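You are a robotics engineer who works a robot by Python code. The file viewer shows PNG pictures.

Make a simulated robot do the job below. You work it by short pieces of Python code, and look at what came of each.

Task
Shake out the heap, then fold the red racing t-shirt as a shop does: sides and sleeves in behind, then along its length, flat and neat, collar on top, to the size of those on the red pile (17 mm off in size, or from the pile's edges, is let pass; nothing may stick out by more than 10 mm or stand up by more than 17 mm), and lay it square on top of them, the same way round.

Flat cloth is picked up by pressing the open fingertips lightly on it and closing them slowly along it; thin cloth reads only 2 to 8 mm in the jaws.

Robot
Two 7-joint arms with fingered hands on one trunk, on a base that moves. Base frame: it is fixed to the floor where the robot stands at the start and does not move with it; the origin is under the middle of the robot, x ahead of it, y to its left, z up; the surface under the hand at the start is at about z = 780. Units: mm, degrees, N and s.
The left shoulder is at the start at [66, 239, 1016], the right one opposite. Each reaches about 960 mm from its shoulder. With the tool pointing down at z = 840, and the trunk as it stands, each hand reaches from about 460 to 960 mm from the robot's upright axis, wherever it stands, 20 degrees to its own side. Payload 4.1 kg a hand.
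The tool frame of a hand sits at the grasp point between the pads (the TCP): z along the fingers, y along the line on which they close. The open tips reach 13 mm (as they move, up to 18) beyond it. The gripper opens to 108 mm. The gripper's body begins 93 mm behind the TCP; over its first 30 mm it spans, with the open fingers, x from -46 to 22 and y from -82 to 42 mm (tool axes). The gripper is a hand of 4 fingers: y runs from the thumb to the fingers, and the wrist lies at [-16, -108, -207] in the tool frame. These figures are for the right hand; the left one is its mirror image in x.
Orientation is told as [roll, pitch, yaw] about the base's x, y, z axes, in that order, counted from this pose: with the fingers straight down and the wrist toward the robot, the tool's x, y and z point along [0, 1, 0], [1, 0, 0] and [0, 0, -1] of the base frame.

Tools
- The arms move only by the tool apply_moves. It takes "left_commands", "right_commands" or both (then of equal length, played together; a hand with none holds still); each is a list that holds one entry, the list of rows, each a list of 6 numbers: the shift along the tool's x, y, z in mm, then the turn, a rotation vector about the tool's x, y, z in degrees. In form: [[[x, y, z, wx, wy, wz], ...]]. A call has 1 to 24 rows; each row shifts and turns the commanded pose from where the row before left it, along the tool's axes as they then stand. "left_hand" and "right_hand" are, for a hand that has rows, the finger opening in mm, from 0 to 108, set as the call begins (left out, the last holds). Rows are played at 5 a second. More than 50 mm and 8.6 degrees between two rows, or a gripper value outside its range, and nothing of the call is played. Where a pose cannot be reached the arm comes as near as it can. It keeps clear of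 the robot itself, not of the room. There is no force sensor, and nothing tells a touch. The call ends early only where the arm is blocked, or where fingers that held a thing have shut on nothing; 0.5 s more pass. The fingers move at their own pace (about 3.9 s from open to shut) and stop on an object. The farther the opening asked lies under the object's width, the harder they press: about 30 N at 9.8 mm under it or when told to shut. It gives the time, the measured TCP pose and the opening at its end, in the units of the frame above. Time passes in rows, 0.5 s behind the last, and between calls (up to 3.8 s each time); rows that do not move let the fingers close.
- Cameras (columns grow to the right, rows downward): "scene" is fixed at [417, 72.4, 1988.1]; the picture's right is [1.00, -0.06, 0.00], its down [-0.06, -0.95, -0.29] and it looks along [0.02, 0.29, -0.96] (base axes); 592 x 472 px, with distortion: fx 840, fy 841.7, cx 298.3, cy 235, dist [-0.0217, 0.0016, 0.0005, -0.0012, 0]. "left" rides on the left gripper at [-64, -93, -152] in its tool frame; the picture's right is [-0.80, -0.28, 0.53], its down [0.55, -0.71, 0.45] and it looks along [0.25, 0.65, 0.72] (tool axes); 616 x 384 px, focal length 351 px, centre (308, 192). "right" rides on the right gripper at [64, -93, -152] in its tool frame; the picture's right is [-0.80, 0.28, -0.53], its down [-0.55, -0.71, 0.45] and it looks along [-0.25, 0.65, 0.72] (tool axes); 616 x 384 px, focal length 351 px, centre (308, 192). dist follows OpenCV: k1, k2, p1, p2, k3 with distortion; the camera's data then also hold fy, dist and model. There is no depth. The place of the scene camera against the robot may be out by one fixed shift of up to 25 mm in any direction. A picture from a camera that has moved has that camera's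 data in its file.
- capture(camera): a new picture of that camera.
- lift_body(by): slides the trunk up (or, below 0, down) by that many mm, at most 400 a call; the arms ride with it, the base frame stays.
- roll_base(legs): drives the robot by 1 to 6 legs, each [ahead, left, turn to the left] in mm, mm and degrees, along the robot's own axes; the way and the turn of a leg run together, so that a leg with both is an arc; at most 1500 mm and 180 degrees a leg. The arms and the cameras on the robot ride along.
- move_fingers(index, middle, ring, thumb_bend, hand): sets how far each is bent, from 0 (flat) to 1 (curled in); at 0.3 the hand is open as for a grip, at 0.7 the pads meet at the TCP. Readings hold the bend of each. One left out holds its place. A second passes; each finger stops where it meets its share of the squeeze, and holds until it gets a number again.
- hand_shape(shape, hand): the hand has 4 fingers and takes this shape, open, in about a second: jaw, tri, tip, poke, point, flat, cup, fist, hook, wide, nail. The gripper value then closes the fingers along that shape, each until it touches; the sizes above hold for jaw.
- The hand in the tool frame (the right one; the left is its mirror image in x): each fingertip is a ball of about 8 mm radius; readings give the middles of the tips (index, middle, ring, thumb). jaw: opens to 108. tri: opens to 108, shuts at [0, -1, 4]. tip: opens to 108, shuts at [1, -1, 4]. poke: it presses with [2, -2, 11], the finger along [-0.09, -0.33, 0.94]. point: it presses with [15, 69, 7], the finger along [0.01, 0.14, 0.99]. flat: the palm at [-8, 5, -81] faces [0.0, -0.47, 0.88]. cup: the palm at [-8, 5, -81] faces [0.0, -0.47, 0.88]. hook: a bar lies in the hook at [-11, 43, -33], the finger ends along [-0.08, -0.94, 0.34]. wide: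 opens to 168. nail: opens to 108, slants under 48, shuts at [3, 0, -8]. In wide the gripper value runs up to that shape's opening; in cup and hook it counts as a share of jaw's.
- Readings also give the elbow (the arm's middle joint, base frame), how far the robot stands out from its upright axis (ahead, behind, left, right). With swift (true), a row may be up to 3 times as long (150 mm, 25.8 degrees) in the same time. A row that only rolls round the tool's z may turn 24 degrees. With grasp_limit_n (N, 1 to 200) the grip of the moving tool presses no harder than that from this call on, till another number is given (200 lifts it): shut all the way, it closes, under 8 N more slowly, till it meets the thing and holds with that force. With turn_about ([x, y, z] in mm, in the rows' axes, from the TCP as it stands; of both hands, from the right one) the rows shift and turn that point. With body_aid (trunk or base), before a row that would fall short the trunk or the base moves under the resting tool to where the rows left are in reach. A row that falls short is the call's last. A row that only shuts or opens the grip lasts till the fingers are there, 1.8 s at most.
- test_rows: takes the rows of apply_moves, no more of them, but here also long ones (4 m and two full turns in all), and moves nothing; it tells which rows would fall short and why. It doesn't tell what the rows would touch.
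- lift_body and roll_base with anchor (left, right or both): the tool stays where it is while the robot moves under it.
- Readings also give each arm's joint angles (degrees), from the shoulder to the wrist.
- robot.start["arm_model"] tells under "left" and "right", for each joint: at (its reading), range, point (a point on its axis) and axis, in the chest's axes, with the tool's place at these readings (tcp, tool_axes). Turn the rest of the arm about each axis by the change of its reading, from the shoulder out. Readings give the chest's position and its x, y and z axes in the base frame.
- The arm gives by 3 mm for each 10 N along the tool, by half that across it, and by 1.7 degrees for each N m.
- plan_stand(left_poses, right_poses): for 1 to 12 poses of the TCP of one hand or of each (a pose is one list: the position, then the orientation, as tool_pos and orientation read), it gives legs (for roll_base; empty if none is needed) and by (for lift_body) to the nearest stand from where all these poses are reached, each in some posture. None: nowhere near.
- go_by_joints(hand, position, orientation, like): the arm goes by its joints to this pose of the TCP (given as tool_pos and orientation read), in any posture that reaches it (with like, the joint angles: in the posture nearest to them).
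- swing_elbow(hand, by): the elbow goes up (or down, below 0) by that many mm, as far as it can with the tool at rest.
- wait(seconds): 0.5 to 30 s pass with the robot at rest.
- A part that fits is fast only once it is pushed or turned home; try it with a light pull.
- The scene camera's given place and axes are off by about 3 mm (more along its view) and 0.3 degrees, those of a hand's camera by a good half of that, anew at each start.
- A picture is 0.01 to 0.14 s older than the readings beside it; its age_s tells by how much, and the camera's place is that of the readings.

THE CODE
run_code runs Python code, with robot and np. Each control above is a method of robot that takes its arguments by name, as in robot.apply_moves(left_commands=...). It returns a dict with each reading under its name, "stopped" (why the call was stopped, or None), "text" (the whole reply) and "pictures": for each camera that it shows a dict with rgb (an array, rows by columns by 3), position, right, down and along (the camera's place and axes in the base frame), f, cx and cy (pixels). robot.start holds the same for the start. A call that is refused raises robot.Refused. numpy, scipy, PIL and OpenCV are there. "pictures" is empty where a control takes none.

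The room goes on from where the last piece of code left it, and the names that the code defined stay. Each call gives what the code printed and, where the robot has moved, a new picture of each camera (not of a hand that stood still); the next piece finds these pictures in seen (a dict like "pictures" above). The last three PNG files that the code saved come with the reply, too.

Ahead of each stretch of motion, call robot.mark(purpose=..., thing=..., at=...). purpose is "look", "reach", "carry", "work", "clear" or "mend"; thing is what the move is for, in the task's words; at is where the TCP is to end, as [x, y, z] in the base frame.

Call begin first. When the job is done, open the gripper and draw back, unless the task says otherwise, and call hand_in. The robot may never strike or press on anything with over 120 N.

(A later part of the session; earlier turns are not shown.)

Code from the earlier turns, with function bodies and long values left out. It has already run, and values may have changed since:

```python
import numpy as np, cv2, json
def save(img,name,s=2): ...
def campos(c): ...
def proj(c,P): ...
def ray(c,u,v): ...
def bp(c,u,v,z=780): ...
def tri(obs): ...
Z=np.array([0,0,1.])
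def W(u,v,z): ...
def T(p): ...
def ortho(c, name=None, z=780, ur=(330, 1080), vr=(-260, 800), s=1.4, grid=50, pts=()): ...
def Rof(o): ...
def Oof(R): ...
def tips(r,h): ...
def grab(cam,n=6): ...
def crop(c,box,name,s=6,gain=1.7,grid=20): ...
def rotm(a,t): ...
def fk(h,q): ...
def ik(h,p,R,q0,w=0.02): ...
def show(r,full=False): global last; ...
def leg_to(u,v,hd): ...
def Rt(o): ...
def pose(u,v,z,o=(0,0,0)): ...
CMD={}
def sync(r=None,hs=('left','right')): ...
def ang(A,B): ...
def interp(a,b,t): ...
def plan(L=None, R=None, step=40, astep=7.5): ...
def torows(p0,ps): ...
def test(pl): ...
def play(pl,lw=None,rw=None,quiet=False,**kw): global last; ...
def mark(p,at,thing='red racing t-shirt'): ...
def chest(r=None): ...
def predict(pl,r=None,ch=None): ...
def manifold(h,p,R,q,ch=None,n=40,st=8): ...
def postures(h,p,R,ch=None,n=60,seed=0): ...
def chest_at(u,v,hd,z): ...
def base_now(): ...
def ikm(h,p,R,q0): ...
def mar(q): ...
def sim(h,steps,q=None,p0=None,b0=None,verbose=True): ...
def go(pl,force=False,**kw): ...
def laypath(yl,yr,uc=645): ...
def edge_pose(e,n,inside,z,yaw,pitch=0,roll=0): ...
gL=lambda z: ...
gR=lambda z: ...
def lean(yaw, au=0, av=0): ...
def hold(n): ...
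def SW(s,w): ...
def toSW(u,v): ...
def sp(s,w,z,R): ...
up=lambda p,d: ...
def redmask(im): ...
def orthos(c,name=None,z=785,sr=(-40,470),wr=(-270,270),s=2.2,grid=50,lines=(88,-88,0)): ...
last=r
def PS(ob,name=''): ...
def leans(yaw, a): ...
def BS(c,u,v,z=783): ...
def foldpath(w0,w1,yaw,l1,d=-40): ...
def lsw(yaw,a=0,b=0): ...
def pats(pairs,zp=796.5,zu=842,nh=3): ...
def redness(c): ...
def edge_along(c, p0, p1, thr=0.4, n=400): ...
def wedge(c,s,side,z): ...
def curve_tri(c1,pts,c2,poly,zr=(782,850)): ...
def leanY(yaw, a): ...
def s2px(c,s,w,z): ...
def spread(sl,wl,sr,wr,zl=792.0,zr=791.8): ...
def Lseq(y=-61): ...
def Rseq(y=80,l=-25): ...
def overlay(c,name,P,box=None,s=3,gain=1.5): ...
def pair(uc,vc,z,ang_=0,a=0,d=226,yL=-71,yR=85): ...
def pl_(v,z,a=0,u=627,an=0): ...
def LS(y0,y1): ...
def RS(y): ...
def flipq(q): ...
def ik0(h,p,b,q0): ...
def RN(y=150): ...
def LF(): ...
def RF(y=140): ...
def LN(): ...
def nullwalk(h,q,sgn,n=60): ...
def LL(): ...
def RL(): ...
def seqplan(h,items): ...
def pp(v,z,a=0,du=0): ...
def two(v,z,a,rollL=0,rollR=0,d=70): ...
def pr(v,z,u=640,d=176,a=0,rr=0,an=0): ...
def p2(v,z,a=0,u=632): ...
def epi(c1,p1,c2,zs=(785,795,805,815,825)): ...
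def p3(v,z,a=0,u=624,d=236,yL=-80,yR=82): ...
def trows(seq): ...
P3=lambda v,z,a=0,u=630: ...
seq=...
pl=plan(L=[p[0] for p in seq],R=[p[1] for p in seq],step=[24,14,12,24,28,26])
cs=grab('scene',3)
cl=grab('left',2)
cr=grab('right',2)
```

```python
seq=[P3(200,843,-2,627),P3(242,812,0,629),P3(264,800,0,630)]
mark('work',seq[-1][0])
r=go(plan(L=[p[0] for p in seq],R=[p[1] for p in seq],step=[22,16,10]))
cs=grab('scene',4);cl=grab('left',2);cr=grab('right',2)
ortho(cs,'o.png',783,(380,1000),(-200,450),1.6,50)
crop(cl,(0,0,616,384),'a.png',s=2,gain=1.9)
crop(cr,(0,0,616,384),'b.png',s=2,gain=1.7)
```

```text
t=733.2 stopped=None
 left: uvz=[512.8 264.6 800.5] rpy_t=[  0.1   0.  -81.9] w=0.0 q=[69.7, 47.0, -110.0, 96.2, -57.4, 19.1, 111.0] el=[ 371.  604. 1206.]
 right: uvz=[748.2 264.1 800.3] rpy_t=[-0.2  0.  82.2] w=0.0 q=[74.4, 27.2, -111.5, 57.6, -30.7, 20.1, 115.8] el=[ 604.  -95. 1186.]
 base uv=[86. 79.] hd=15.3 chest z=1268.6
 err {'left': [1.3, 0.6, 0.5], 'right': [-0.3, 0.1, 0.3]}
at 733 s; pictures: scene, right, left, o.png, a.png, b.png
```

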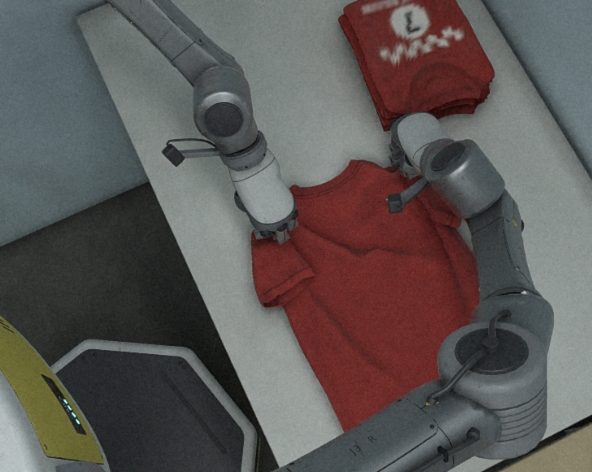

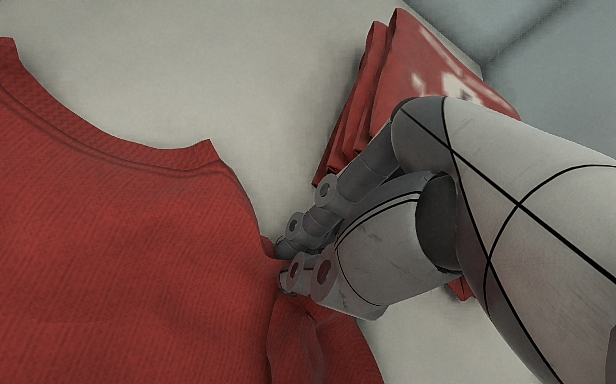

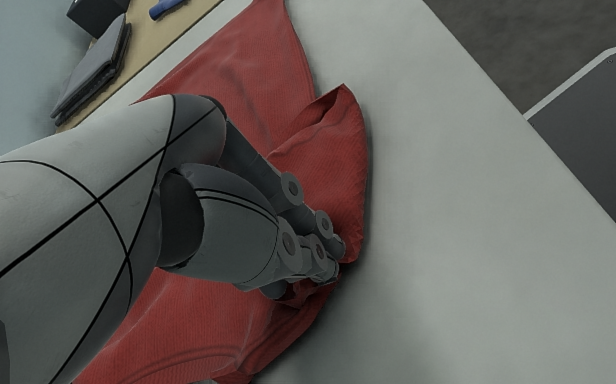

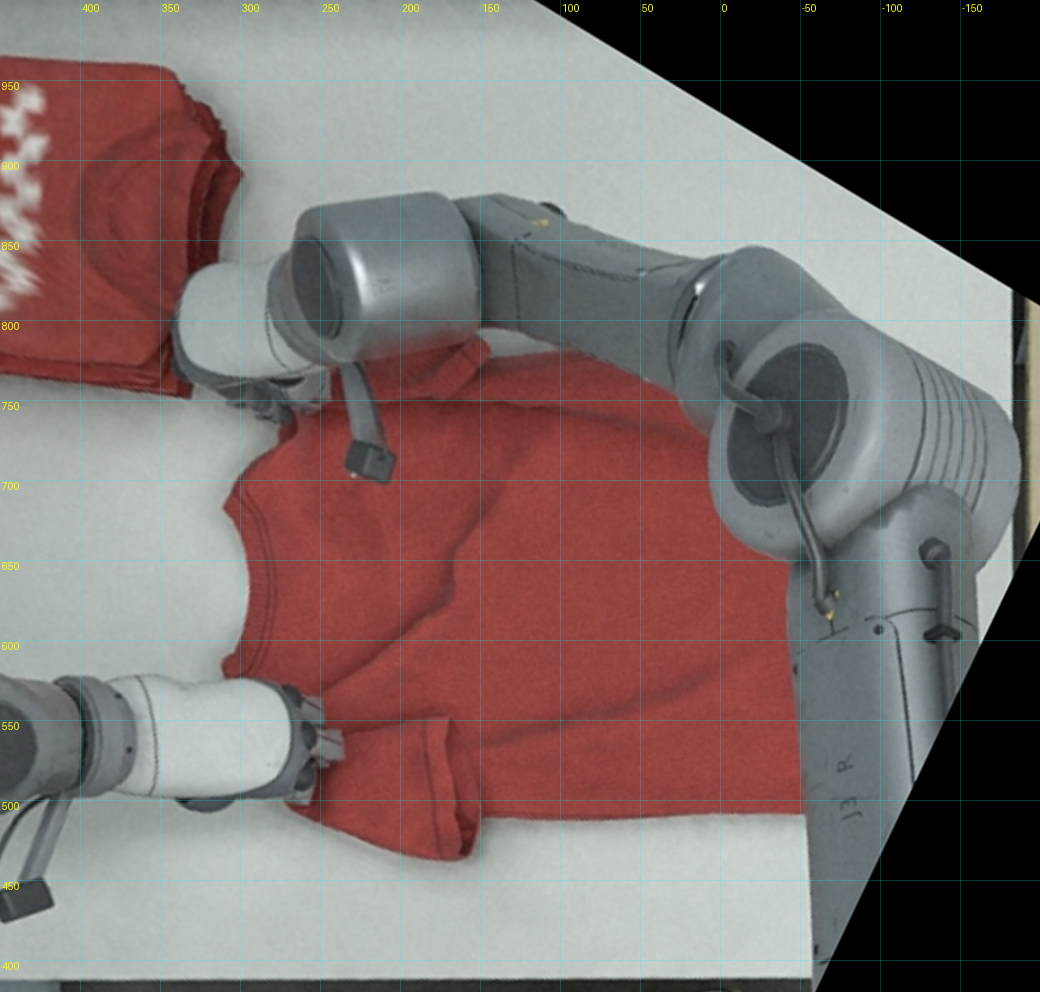

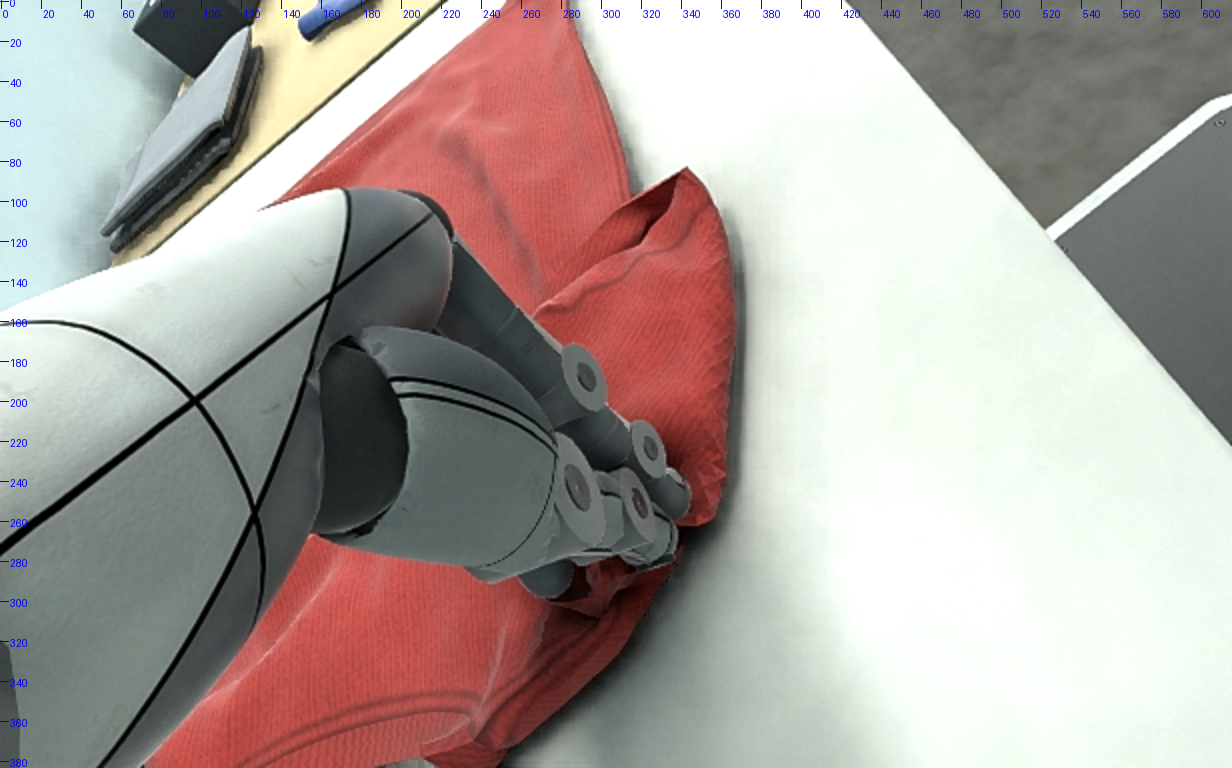

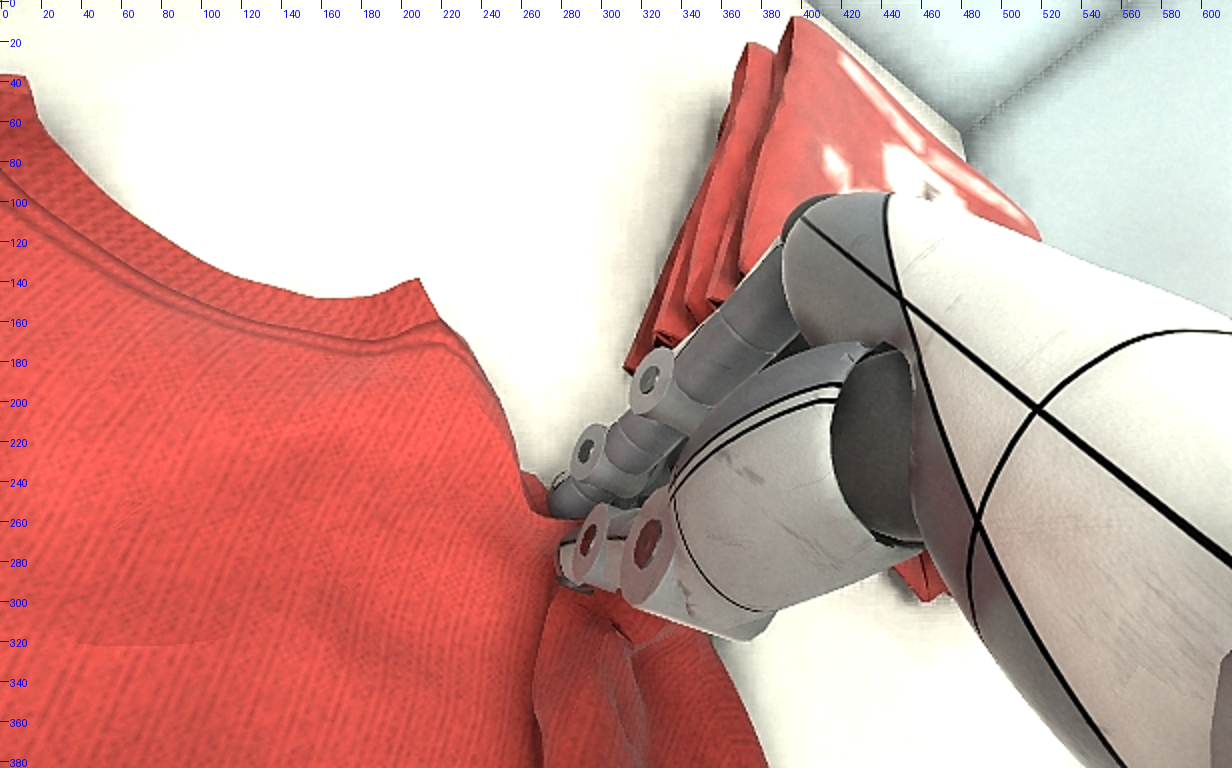

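```python
SO=np.array([639.,-118.]);SA=0.3
near=[pose(510,264,830,lean(-84)),pose(475,180,840,lean(-105)),pose(472,176,792.5,lean(-105)),pose(425,211,828,lean(-135,-5)),sp(339,-145,903,lean(-130,0)),sp(338,-30,899,lean(-121,7)),sp(336,26,824,lean(-112,10)),sp(332,68,812,lean(-104,-8)),sp(322,100,868,lean(-86,-9))]
q,_=sim('left',[(p,None) for p in near+[sp(300,150,862,lean(-55,-8)),sp(275,165,835,lean(-40,-4)),sp(275,165,792.5,lean(-40,-4)),sp(320,206,838,lean(-4,-4)),sp(325,100,900,lean(-9,-14)),sp(324,9,828,lean(-13,-26)),sp(320,-56,821,lean(-9,2))]])
```

```text
l [510. 264. 830.] q [  72.   48. -109.   98.  -56.   23.  110.] el [ 369.  607. 1224.] vmax 607 marg 38 err 0.0
  l [475. 180. 840.] q [  75.   37. -108.   98.  -58.   30.  105.] el [ 419.  548. 1218.] vmax 590 marg 38 err 0.0
  l [472. 176. 792.] q [  70.   34. -109.   93.  -59.   29.  101.] el [ 416.  537. 1180.] vmax 537 marg 38 err 0.0
  l [425. 211. 828.] q [  75.   37. -110.  101.  -64.   42.   84.] el [ 419.  548. 1217.] vmax 548 marg 37 err 0.0
  l [492. 220. 903.] q [  79.   39. -103.   94.  -51.   55.   81.] el [ 421.  553. 1252.] vmax 553 marg 41 err 0.0
  l [607. 220. 899.] q [  78.   28. -101.   63.  -39.   70.   75.] el [ 453.  490. 1221.] vmax 537 marg 45 err 0.0
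  l [663. 218. 824.] q [  72.   13. -104.   31.  -32.   78.   70.] el [ 460.  408. 1147.] vmax 458 marg 29 err 0.0
  l [705. 214. 812.] q [  71.   21. -100.   48.  -39.   51.   72.] el [ 450.  460. 1160.] vmax 460 marg 39 err 0.0
  l [737. 205. 868.] q [  76.   26. -100.   57.  -39.   39.   91.] el [ 453.  481. 1198.] vmax 481 marg 47 err 0.0
  l [787. 183. 862.] q [  80.   22. -109.   56.  -36.   17.  121.] el [ 467.  453. 1212.] vmax 477 marg 38 err 0.0
  l [803. 158. 835.] q [  83.   14. -121.   50.  -30.   11.  140.] el [ 482.  399. 1215.] vmax 428 marg 26 err 0.0
  l [803. 158. 792.] q [  77.   11. -119.   43.  -30.   12.  134.] el [ 472.  389. 1168.] vmax 389 marg 28 err 0.0
  l [843. 203. 838.] q [  94.    5. -147.   61.   34.  -14.  132.] el [ 495.  336. 1267.] vmax 384 marg 0 err 0.0
  l [737. 208. 900.] q [ 100.   22. -137.   97.    5.  -42.  142.] el [ 480.  425. 1339.] vmax 425 marg 7 err 0.0
  l [646. 206. 828.] q [  87.   19. -141.  104.  -13.  -70.  146.] el [ 477.  437. 1246.] vmax 437 marg 6 err 0.0
  l [581. 202. 821.] q [  96.   21. -140.  112.    9.  -47.  142.] el [ 482.  430. 1309.] vmax 438 marg 7 err 0.0
at 733 s; pictures: none, as the robot has not moved
```

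```python
L0,R0_=CMD['left'],CMD['right']
mark('clear',up(L0,27))
go(plan(L=[up(L0,-2)],R=[up(R0_,-2)]),lw=26,rw=24,quiet=True)
play(hold(2),quiet=True)
Lw=[pose(508,266,800,lean(-82)),pose(503,268,826,lean(-84)),pose(495,255,852,lean(-88)),pose(478,205,856,lean(-100)),pose(472,178,845,lean(-108))]
Rw=[up(R0_,0),up(R0_,27),pose(730,235,865,lean(88)),pose(570,-40,875,lean(132)),pose(502,-108,840,lean(152))]
pl=plan(L=Lw,R=Rw,step=[6,13,22,42,30]);predict(pl)
mark('reach',Lw[-1])
r=go(pl)
cs=grab('scene',4);cl=grab('left',2);cr=grab('right',2)
print(orthos(cs,'o.png',z=785,sr=(-50,460),wr=(-230,230),s=2.3))
overlay(cl,'a.png',tips(last,'left')-Z*56,box=(200,130,520,384),s=3.6,gain=2.1)
overlay(cr,'b.png',tips(last,'right')-Z*52,box=(100,100,450,384),s=3.2,gain=1.8)
```

```text
left q [  76.   37. -108.   99.  -58.   32.  103.] elbow [ 426.  547. 1220.] vmax 612.0 zmin 1203.0 err 0.0
right q [  66.   74. -111.  106.  -55.   50.   59.] elbow [ 522. -380. 1267.] vmax -92.0 zmin 1182.0 err 0.0
t=740.0 stopped=None
 left: uvz=[472.7 179.2 845.4] rpy_t=[  -0.2    0.2 -107.8] w=27.4 q=[76.6, 37.5, -108.8, 99.3, -58.1, 31.4, 104.1] el=[ 424.  547. 1224.]
 right: uvz=[ 501.1 -108.2  839.8] rpy_t=[ -0.3   0.  152.1] w=22.3 q=[65.7, 74.1, -111.3, 106.8, -55.6, 49.7, 58.9] el=[ 517. -381. 1269.]
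 base uv=[86. 79.] hd=15.3 chest z=1268.3
 err {'left': [0.7, 1.2, 0.4], 'right': [-0.9, -0.2, -0.2]}
{40: (-53, 150), 70: (-147, 166), 100: (-147, 158), 130: (-147, 152), 160: (-148, 145), 190: (-150, 145), 220: (-151, 143), 250: (-150, 147), 280: (-125, 172), 310: (-107, 197), 340: (-98, 183), 370: (-79, 151), 400: (-73, 104)}
at 740 s; pictures: scene, right, left, o.png, a.png, b.png
```

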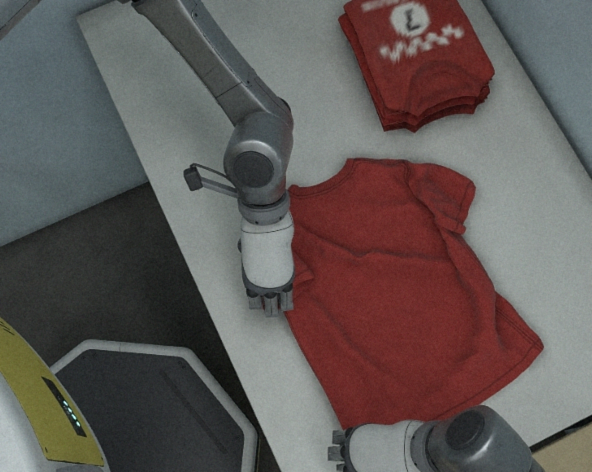

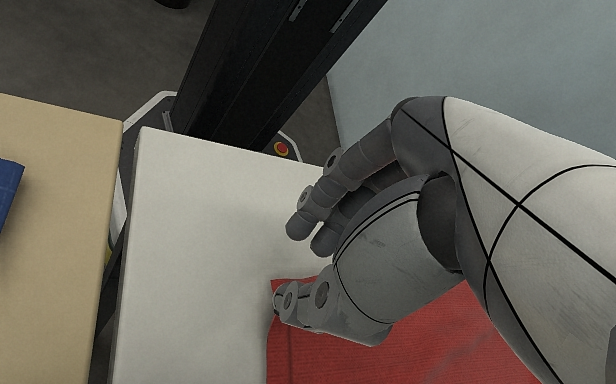

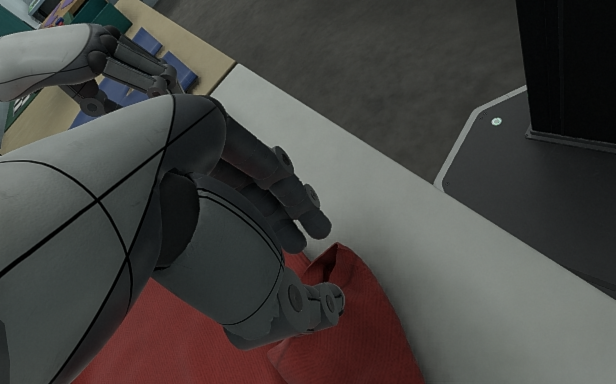

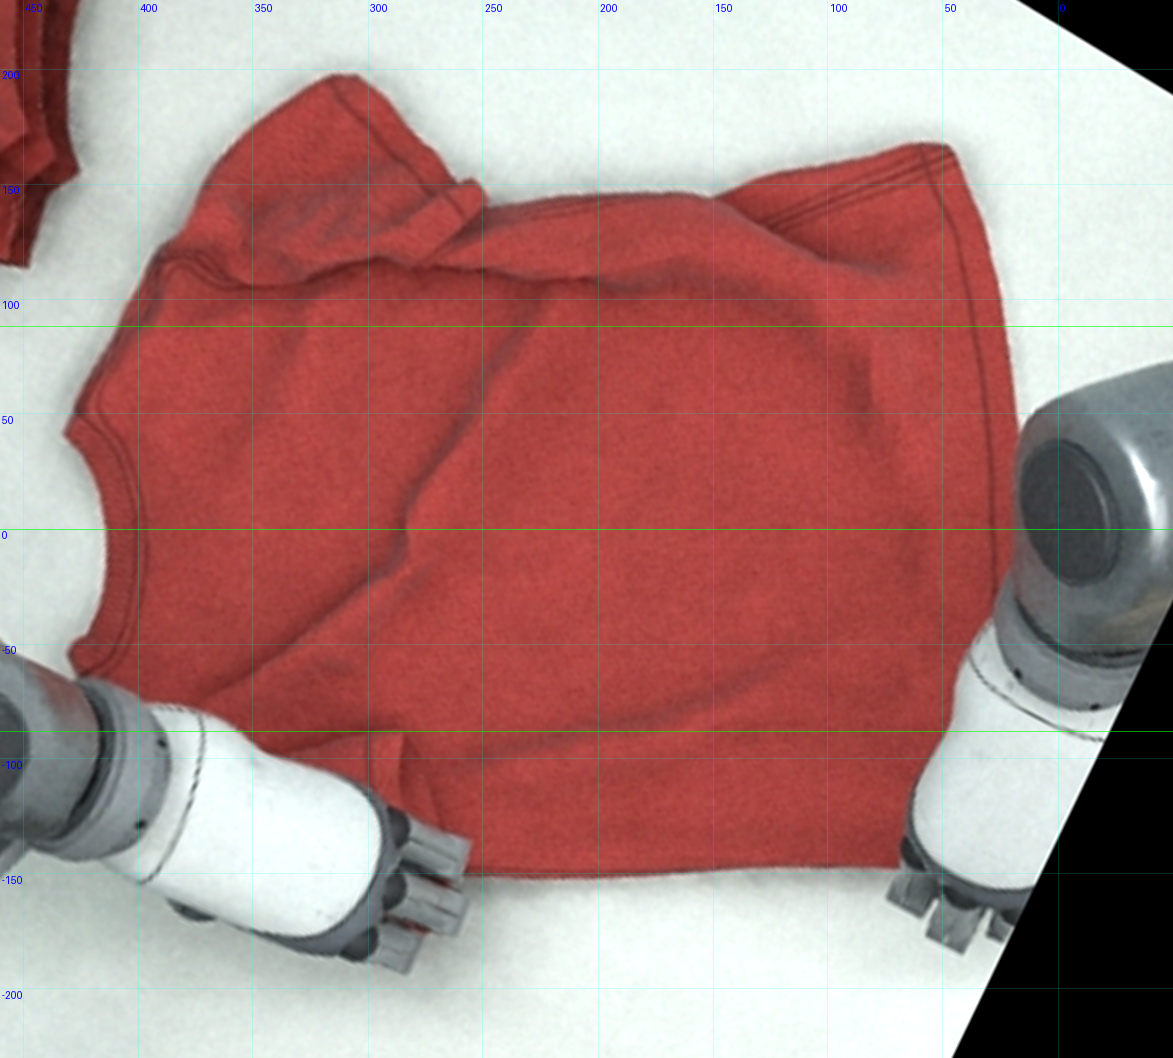

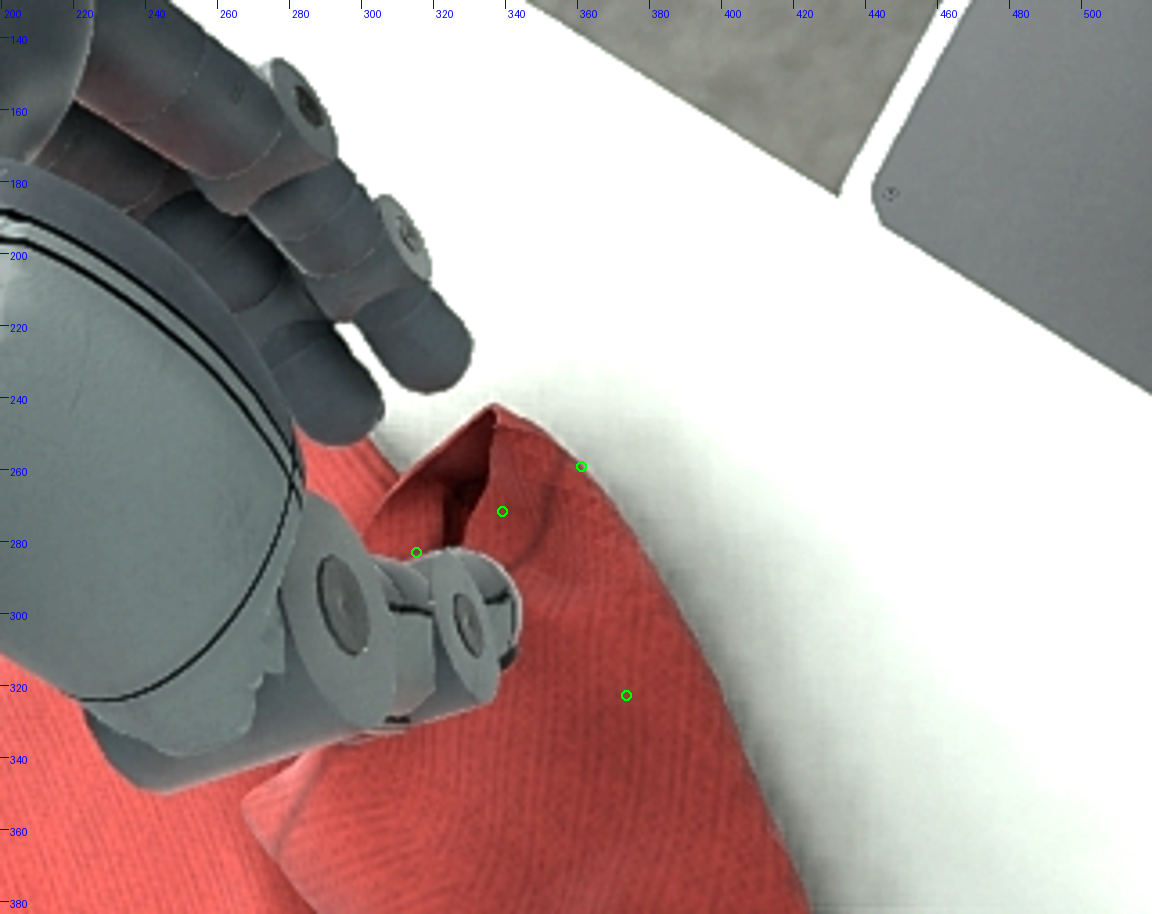

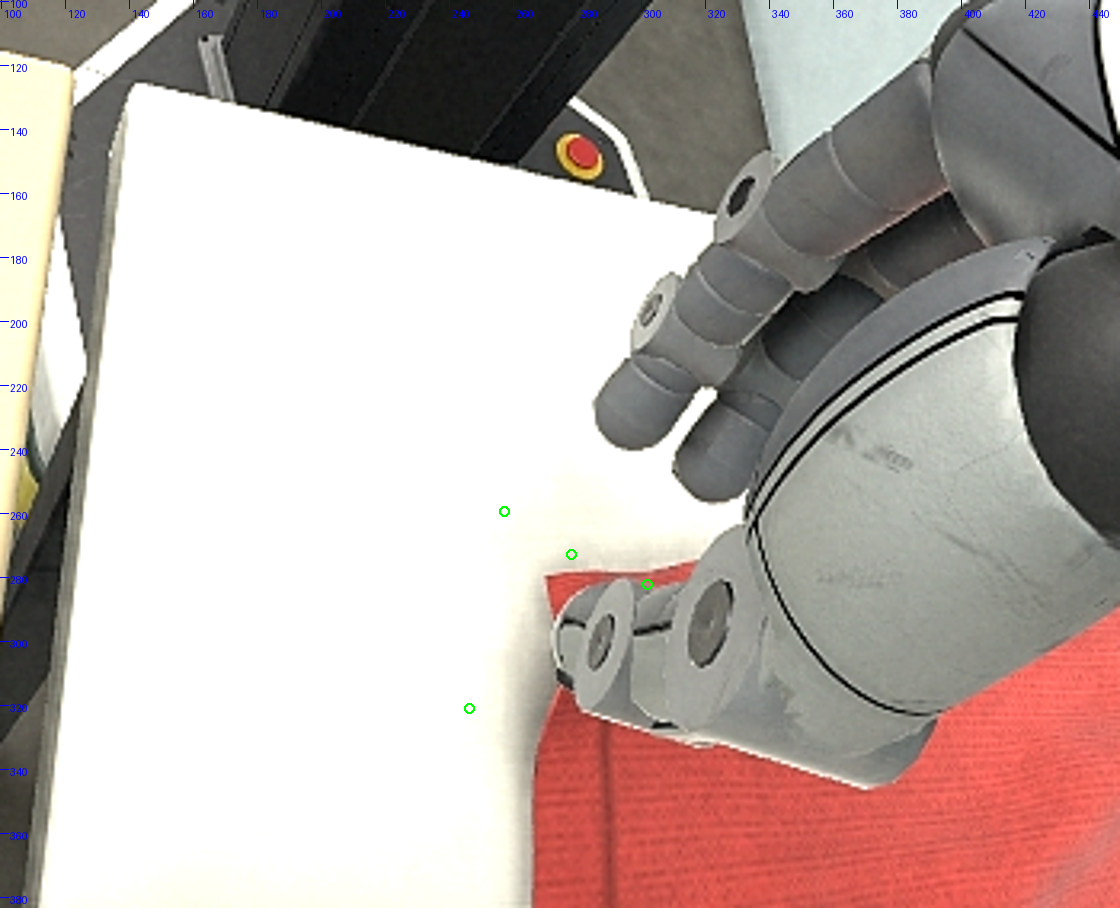

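```python
for nm,c,p,z in [('hem corner',cr,(270,279.5),784),('hem',cr,(267,340),784),('hem',cr,(267,380),784),('side',cr,(315,275),784),('side',cr,(470,280),784),('cuff corner 790',cl,(337,242),790),('cuff corner 800',cl,(337,242),800),('cuff corner 810',cl,(337,242),810),('edge',cl,(400,320),790)]:
    print(nm,T(bp(c,*p,z)).round(0),BS(c,*p,z))
for nm,p in [('collar far',(347,158)),('collar near',(290,186)),('far hem',(543,347)),('far cuff top',(474,181))]:
    print(nm,T(bp(cs,*p,785)).round(0),BS(cs,*p,785))
crop(cs,(230,140,560,472),'a.png',s=3.4,gain=1.9)
```

```text
hem corner [493. -98. 784.] [  21. -145.]
hem [ 531. -103.  784.] [  16. -108.]
hem [ 552. -105.  784.] [ 14. -87.]
side [489. -61. 784.] [  58. -149.]
side [488. 130. 784.] [ 249. -150.]
cuff corner 790 [462. 142. 790.] [ 261. -176.]
cuff corner 800 [461. 149. 800.] [ 268. -177.]
cuff corner 810 [460. 156. 810.] [ 275. -178.]
edge [466. 211. 790.] [ 330. -171.]
collar far [678. 315. 785.] [433.  42.]
collar near [579. 311. 785.] [429. -57.]
far hem [805. -70. 785.] [ 47. 166.]
far cuff top [838. 197. 785.] [314. 200.]
at 740 s; pictures: a.png
```

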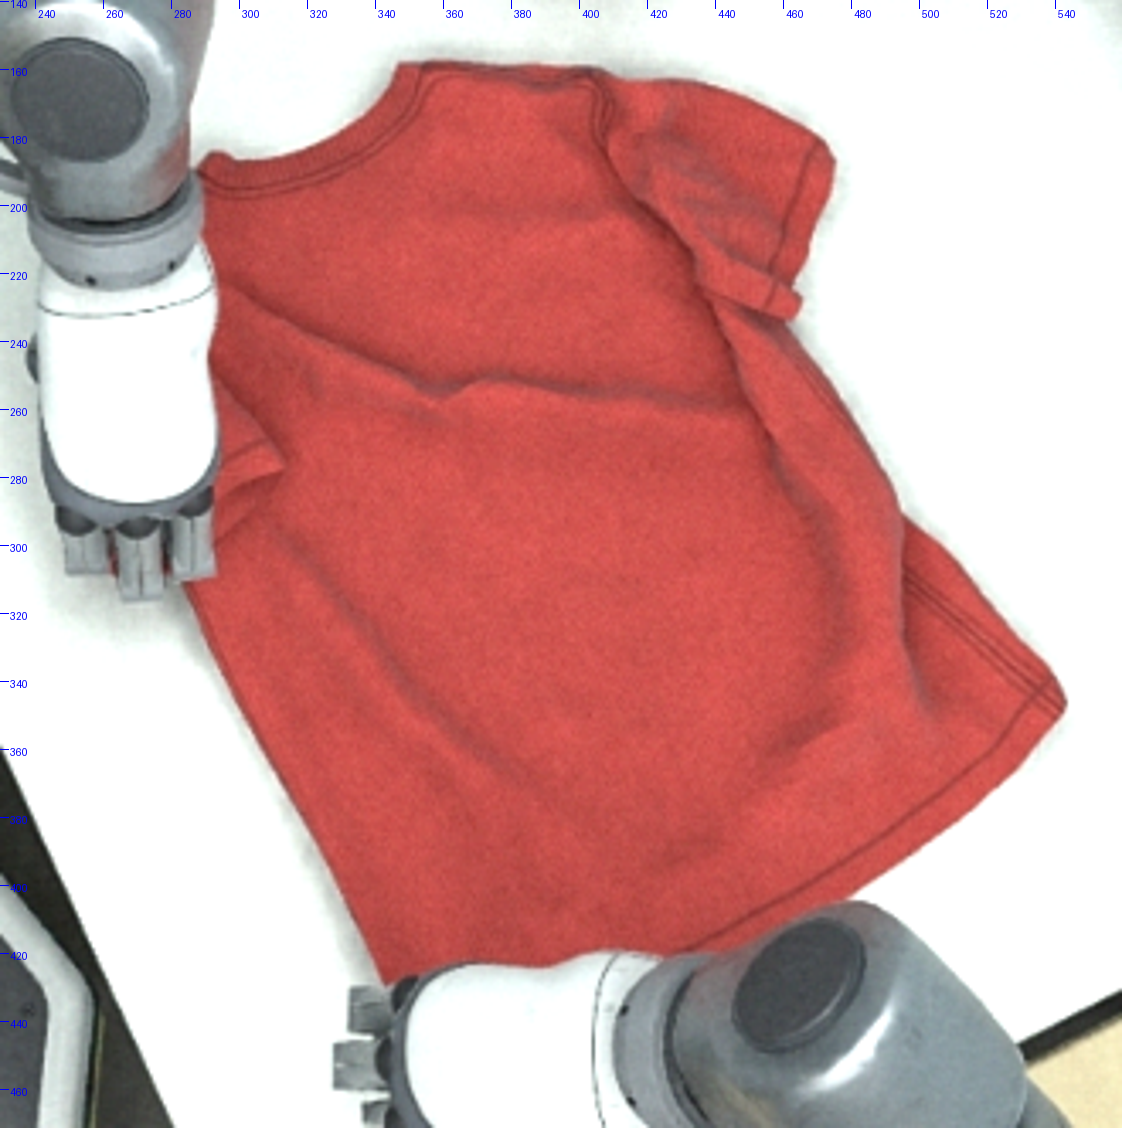

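```python
SO=np.array([649.,-103.]);SA=3.0;yl=-90+SA;yf=90+SA
GL=pose(467,168,792.5,lean(-108));GR=sp(27,-146,792.5,lean(162,-4))
mark('reach',GL)
go(plan(L=[up(GL,16),GL],R=[up(GR,14),GR],step=[16,5]),lw=28,rw=32,quiet=True)
play(hold(7),lw=0,rw=0,quiet=True)
L1=pose(460,172,812,lean(-114));L2=sp(310,-208,830,lean(-140,-5))
mark('work',L2)
r=go(plan(L=[L1,L2],R=[up(GR,5),sp(25,-145,806,lean(162,-3))],step=[10,10]))
cs=grab('scene',4);cl=grab('left',2);cr=grab('right',2)
print(orthos(cs,'o.png',z=785,sr=(-50,460),wr=(-260,210),s=2.3))
crop(cl,(100,100,520,384),'a.png',s=2.8,gain=2.1)
crop(cr,(150,150,520,384),'b.png',s=3,gain=1.8)
```

```text
t=747.8 stopped=None
 left: uvz=[426.1 195.9 830.9] rpy_t=[   3.3    3.8 -140.2] w=0.0 q=[76.9, 34.5, -109.7, 100.8, -63.8, 44.4, 82.5] el=[ 433.  530. 1219.]
 right: uvz=[501.7 -85.2 806.3] rpy_t=[ -1.1   3.  162. ] w=0.0 q=[65.9, 66.4, -112.1, 103.8, -62.0, 49.1, 58.4] el=[ 544. -345. 1244.]
 base uv=[86. 79.] hd=15.3 chest z=1268.3
 err {'left': [1.1, 0.2, 0.9], 'right': [-1.2, 0.4, 0.3]}
{40: (28, 129), 70: (-111, 123), 100: (-149, 120), 130: (-156, 110), 160: (-162, 116), 190: (-168, 118), 220: (-173, 117), 250: (-178, 158), 280: (-182, 186), 310: (-180, 187), 340: (-137, 160), 370: (-113, 114), 400: (-91, 60)}
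at 748 s; pictures: scene, right, left, o.png, a.png, b.png
```

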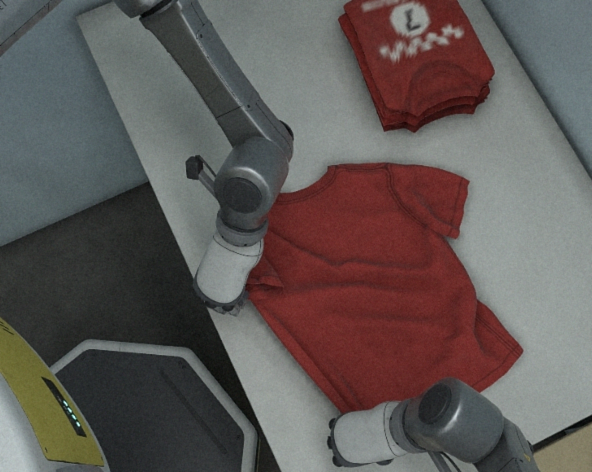

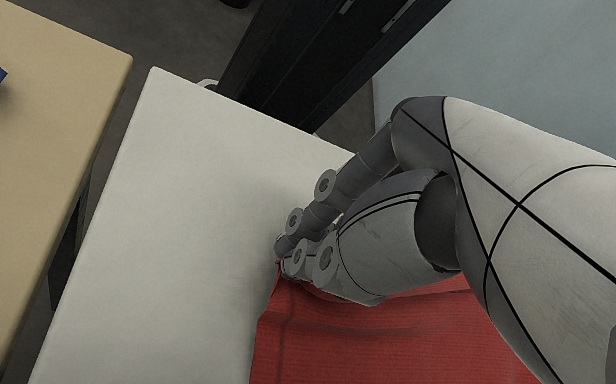

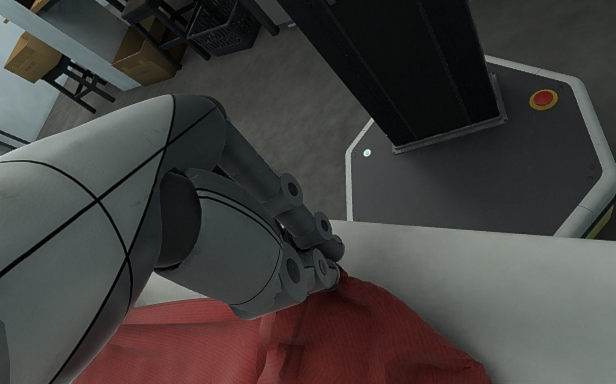

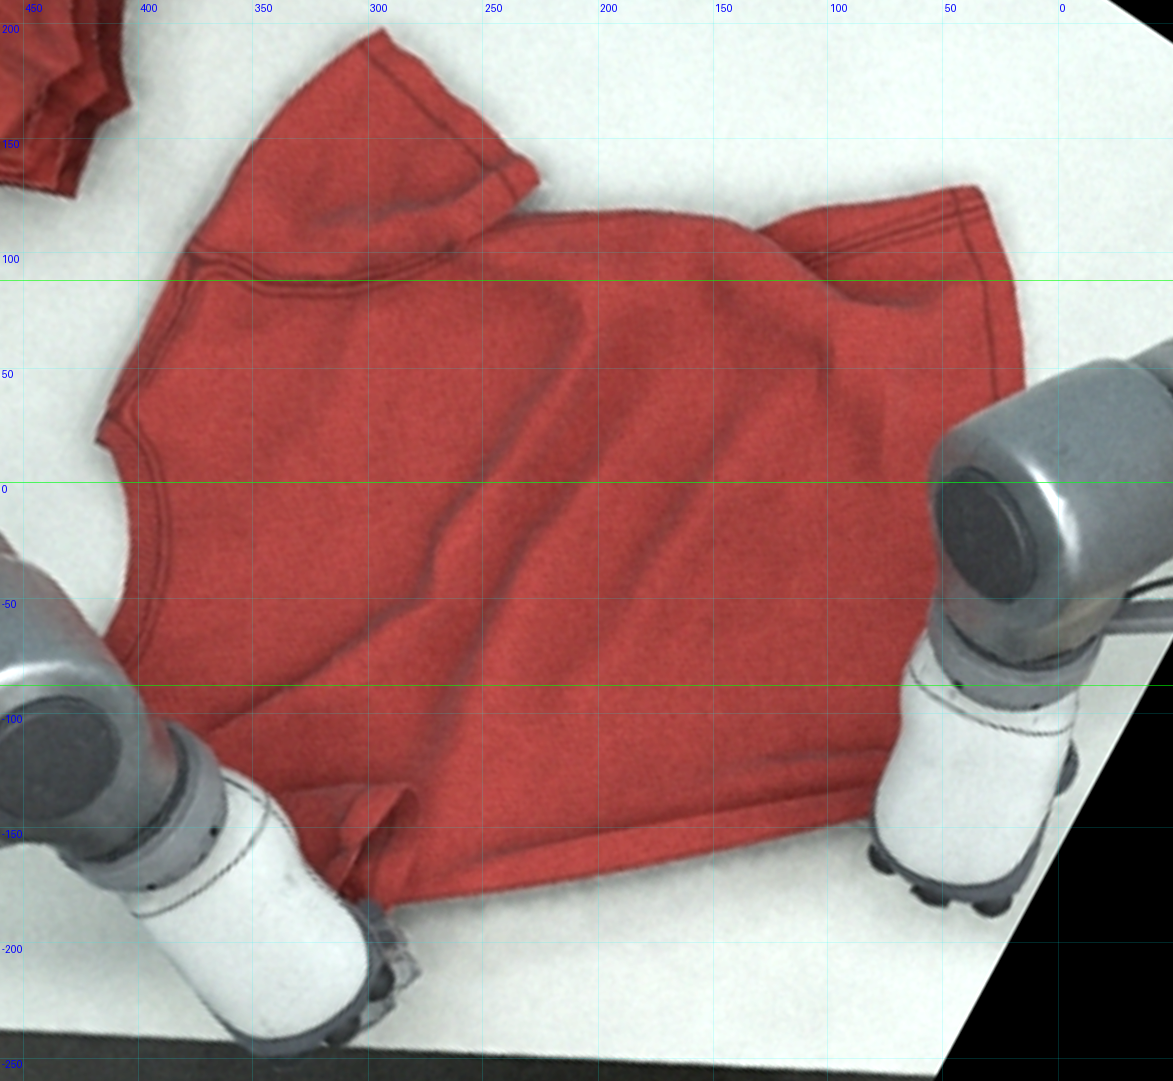

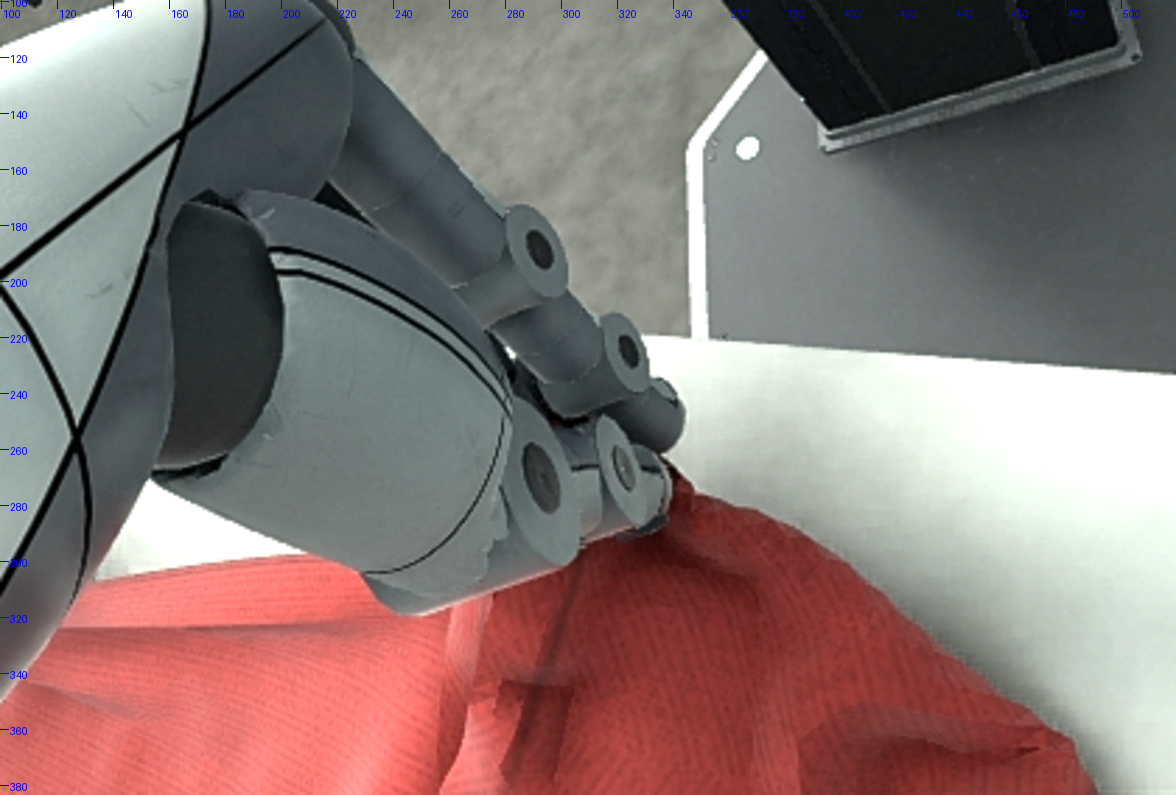

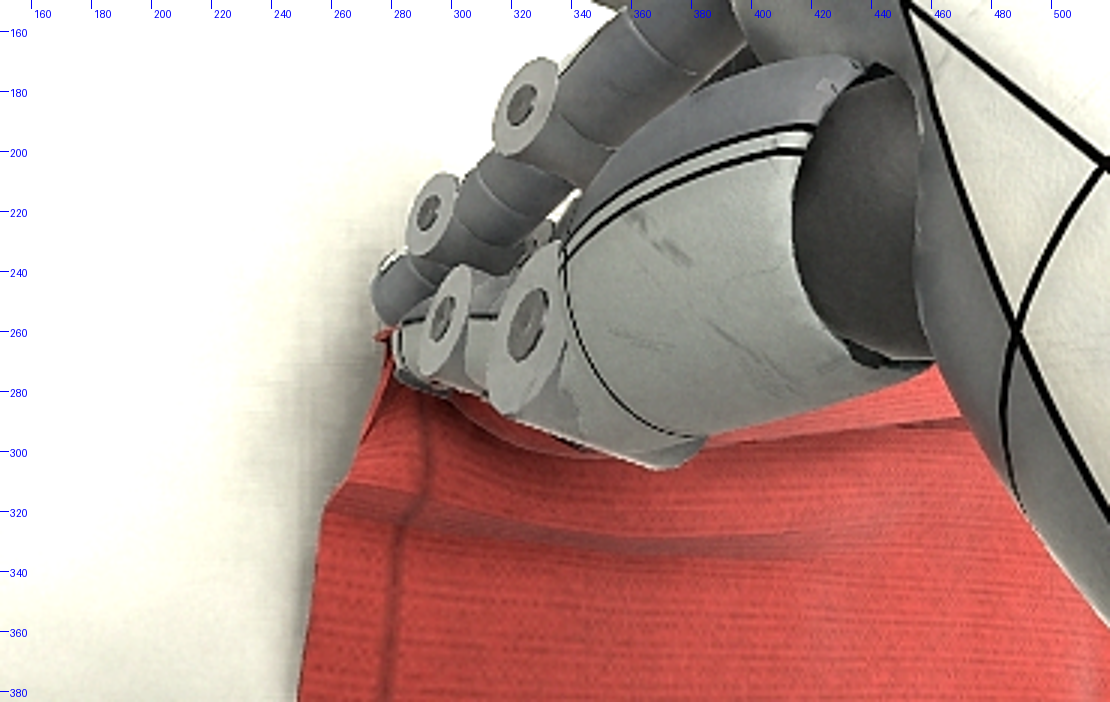

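```python
cs=grab('scene',8)
crop(cs,(200,170,340,330),'a.png',s=7,gain=2.0)
crop(cl,(220,240,500,384),'b.png',s=4.2,gain=2.6)
```

```text
at 748 s; pictures: a.png, b.png
```

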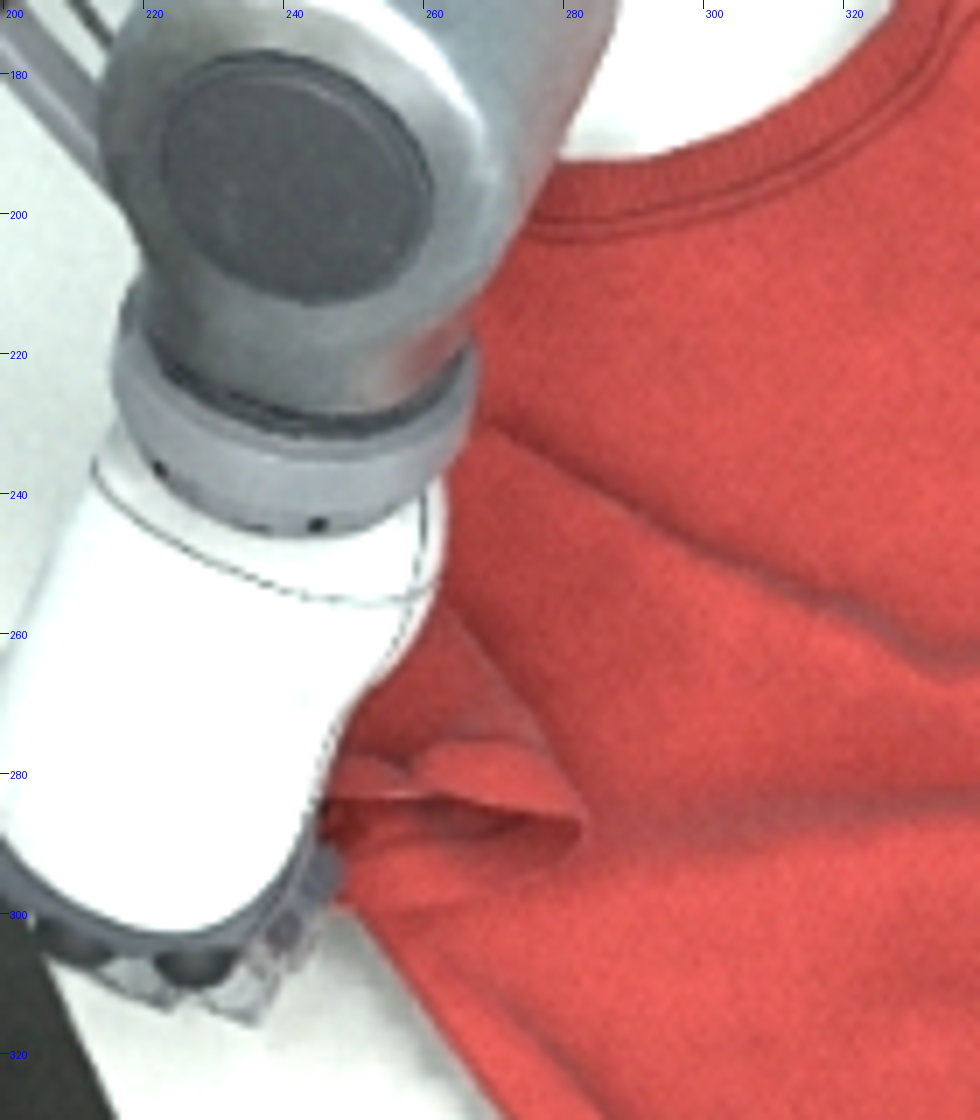

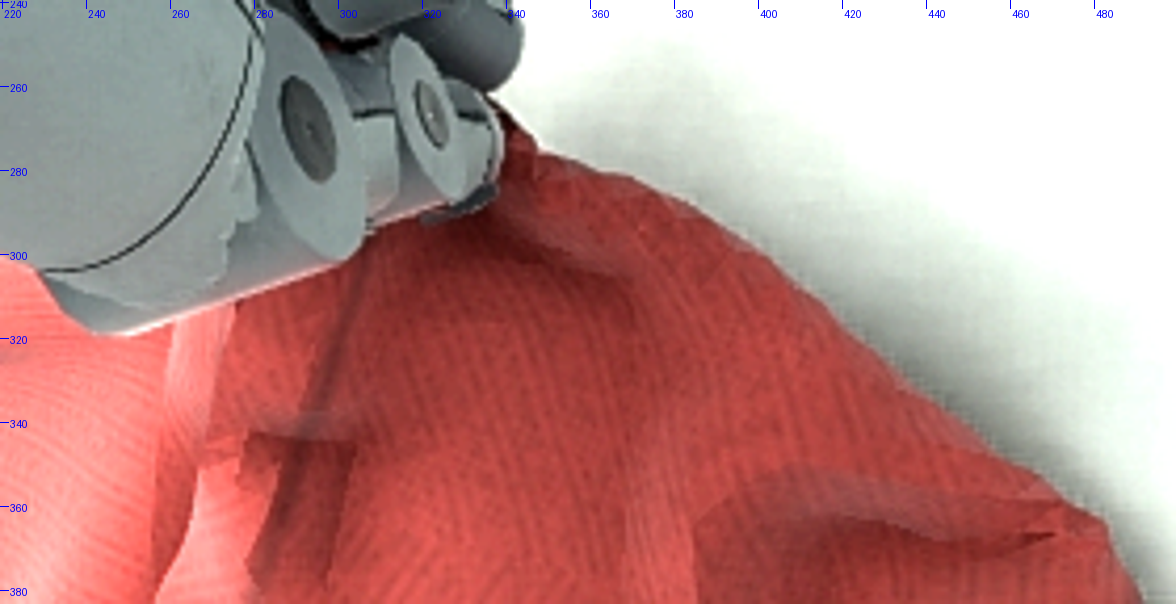

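```python
L1=sp(300,-214,806,lean(-132,-4));R1=sp(20,-171,806,lean(160,-3))
mark('mend',L1)
go(plan(L=[L1],R=[R1],step=9),quiet=True)
play({'left':[CMD['left']]*3},lw=26,quiet=True)
Lw=[sp(298,-217,818,lean(-130,-3)),sp(300,-205,850,lean(-118,-2)),sp(304,-150,862,lean(-92))]
pl=plan(L=Lw,step=[7,14,20]);predict(pl)
r=go(pl)
cs=grab('scene',4);cl=grab('left',2);cr=grab('right',2)
print(orthos(cs,'o.png',z=785,sr=(-50,460),wr=(-260,210),s=2.3))
overlay(cl,'a.png',tips(last,'left')-Z*60,box=(200,130,520,384),s=3.6,gain=2.1)
crop(cs,(200,170,340,330),'b.png',s=7,gain=2.0)
```

```text
left q [  80.   42. -113.  104.  -60.   20.  119.] elbow [ 418.  563. 1255.] vmax 563.0 zmin 1201.0 err 0.0
t=753.3 stopped=None
 left: uvz=[484.6 194.  863. ] rpy_t=[  0.    0.1 -92. ] w=28.1 q=[80.7, 41.7, -112.8, 104.3, -61.3, 20.1, 120.0] el=[ 417.  564. 1258.]
 right: uvz=[476.5 -92.3 806.1] rpy_t=[ -1.2   2.9 159.8] w=0.0 q=[64.8, 68.5, -113.1, 107.8, -64.3, 45.7, 61.5] el=[ 535. -357. 1246.]
 base uv=[86. 79.] hd=15.3 chest z=1268.3
 err {'left': [1.3, 1.3, 1.0]}
{10: (5, 45), 40: (-17, 124), 70: (-153, 119), 100: (-172, 115), 130: (-177, 105), 160: (-183, 111), 190: (-188, 113), 220: (-192, 112), 250: (-197, 151), 280: (-235, 179), 310: (-220, 182), 340: (-204, 156), 370: (-185, 109), 400: (-64, 55)}
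at 753 s; pictures: scene, right, left, o.png, a.png, b.png
```

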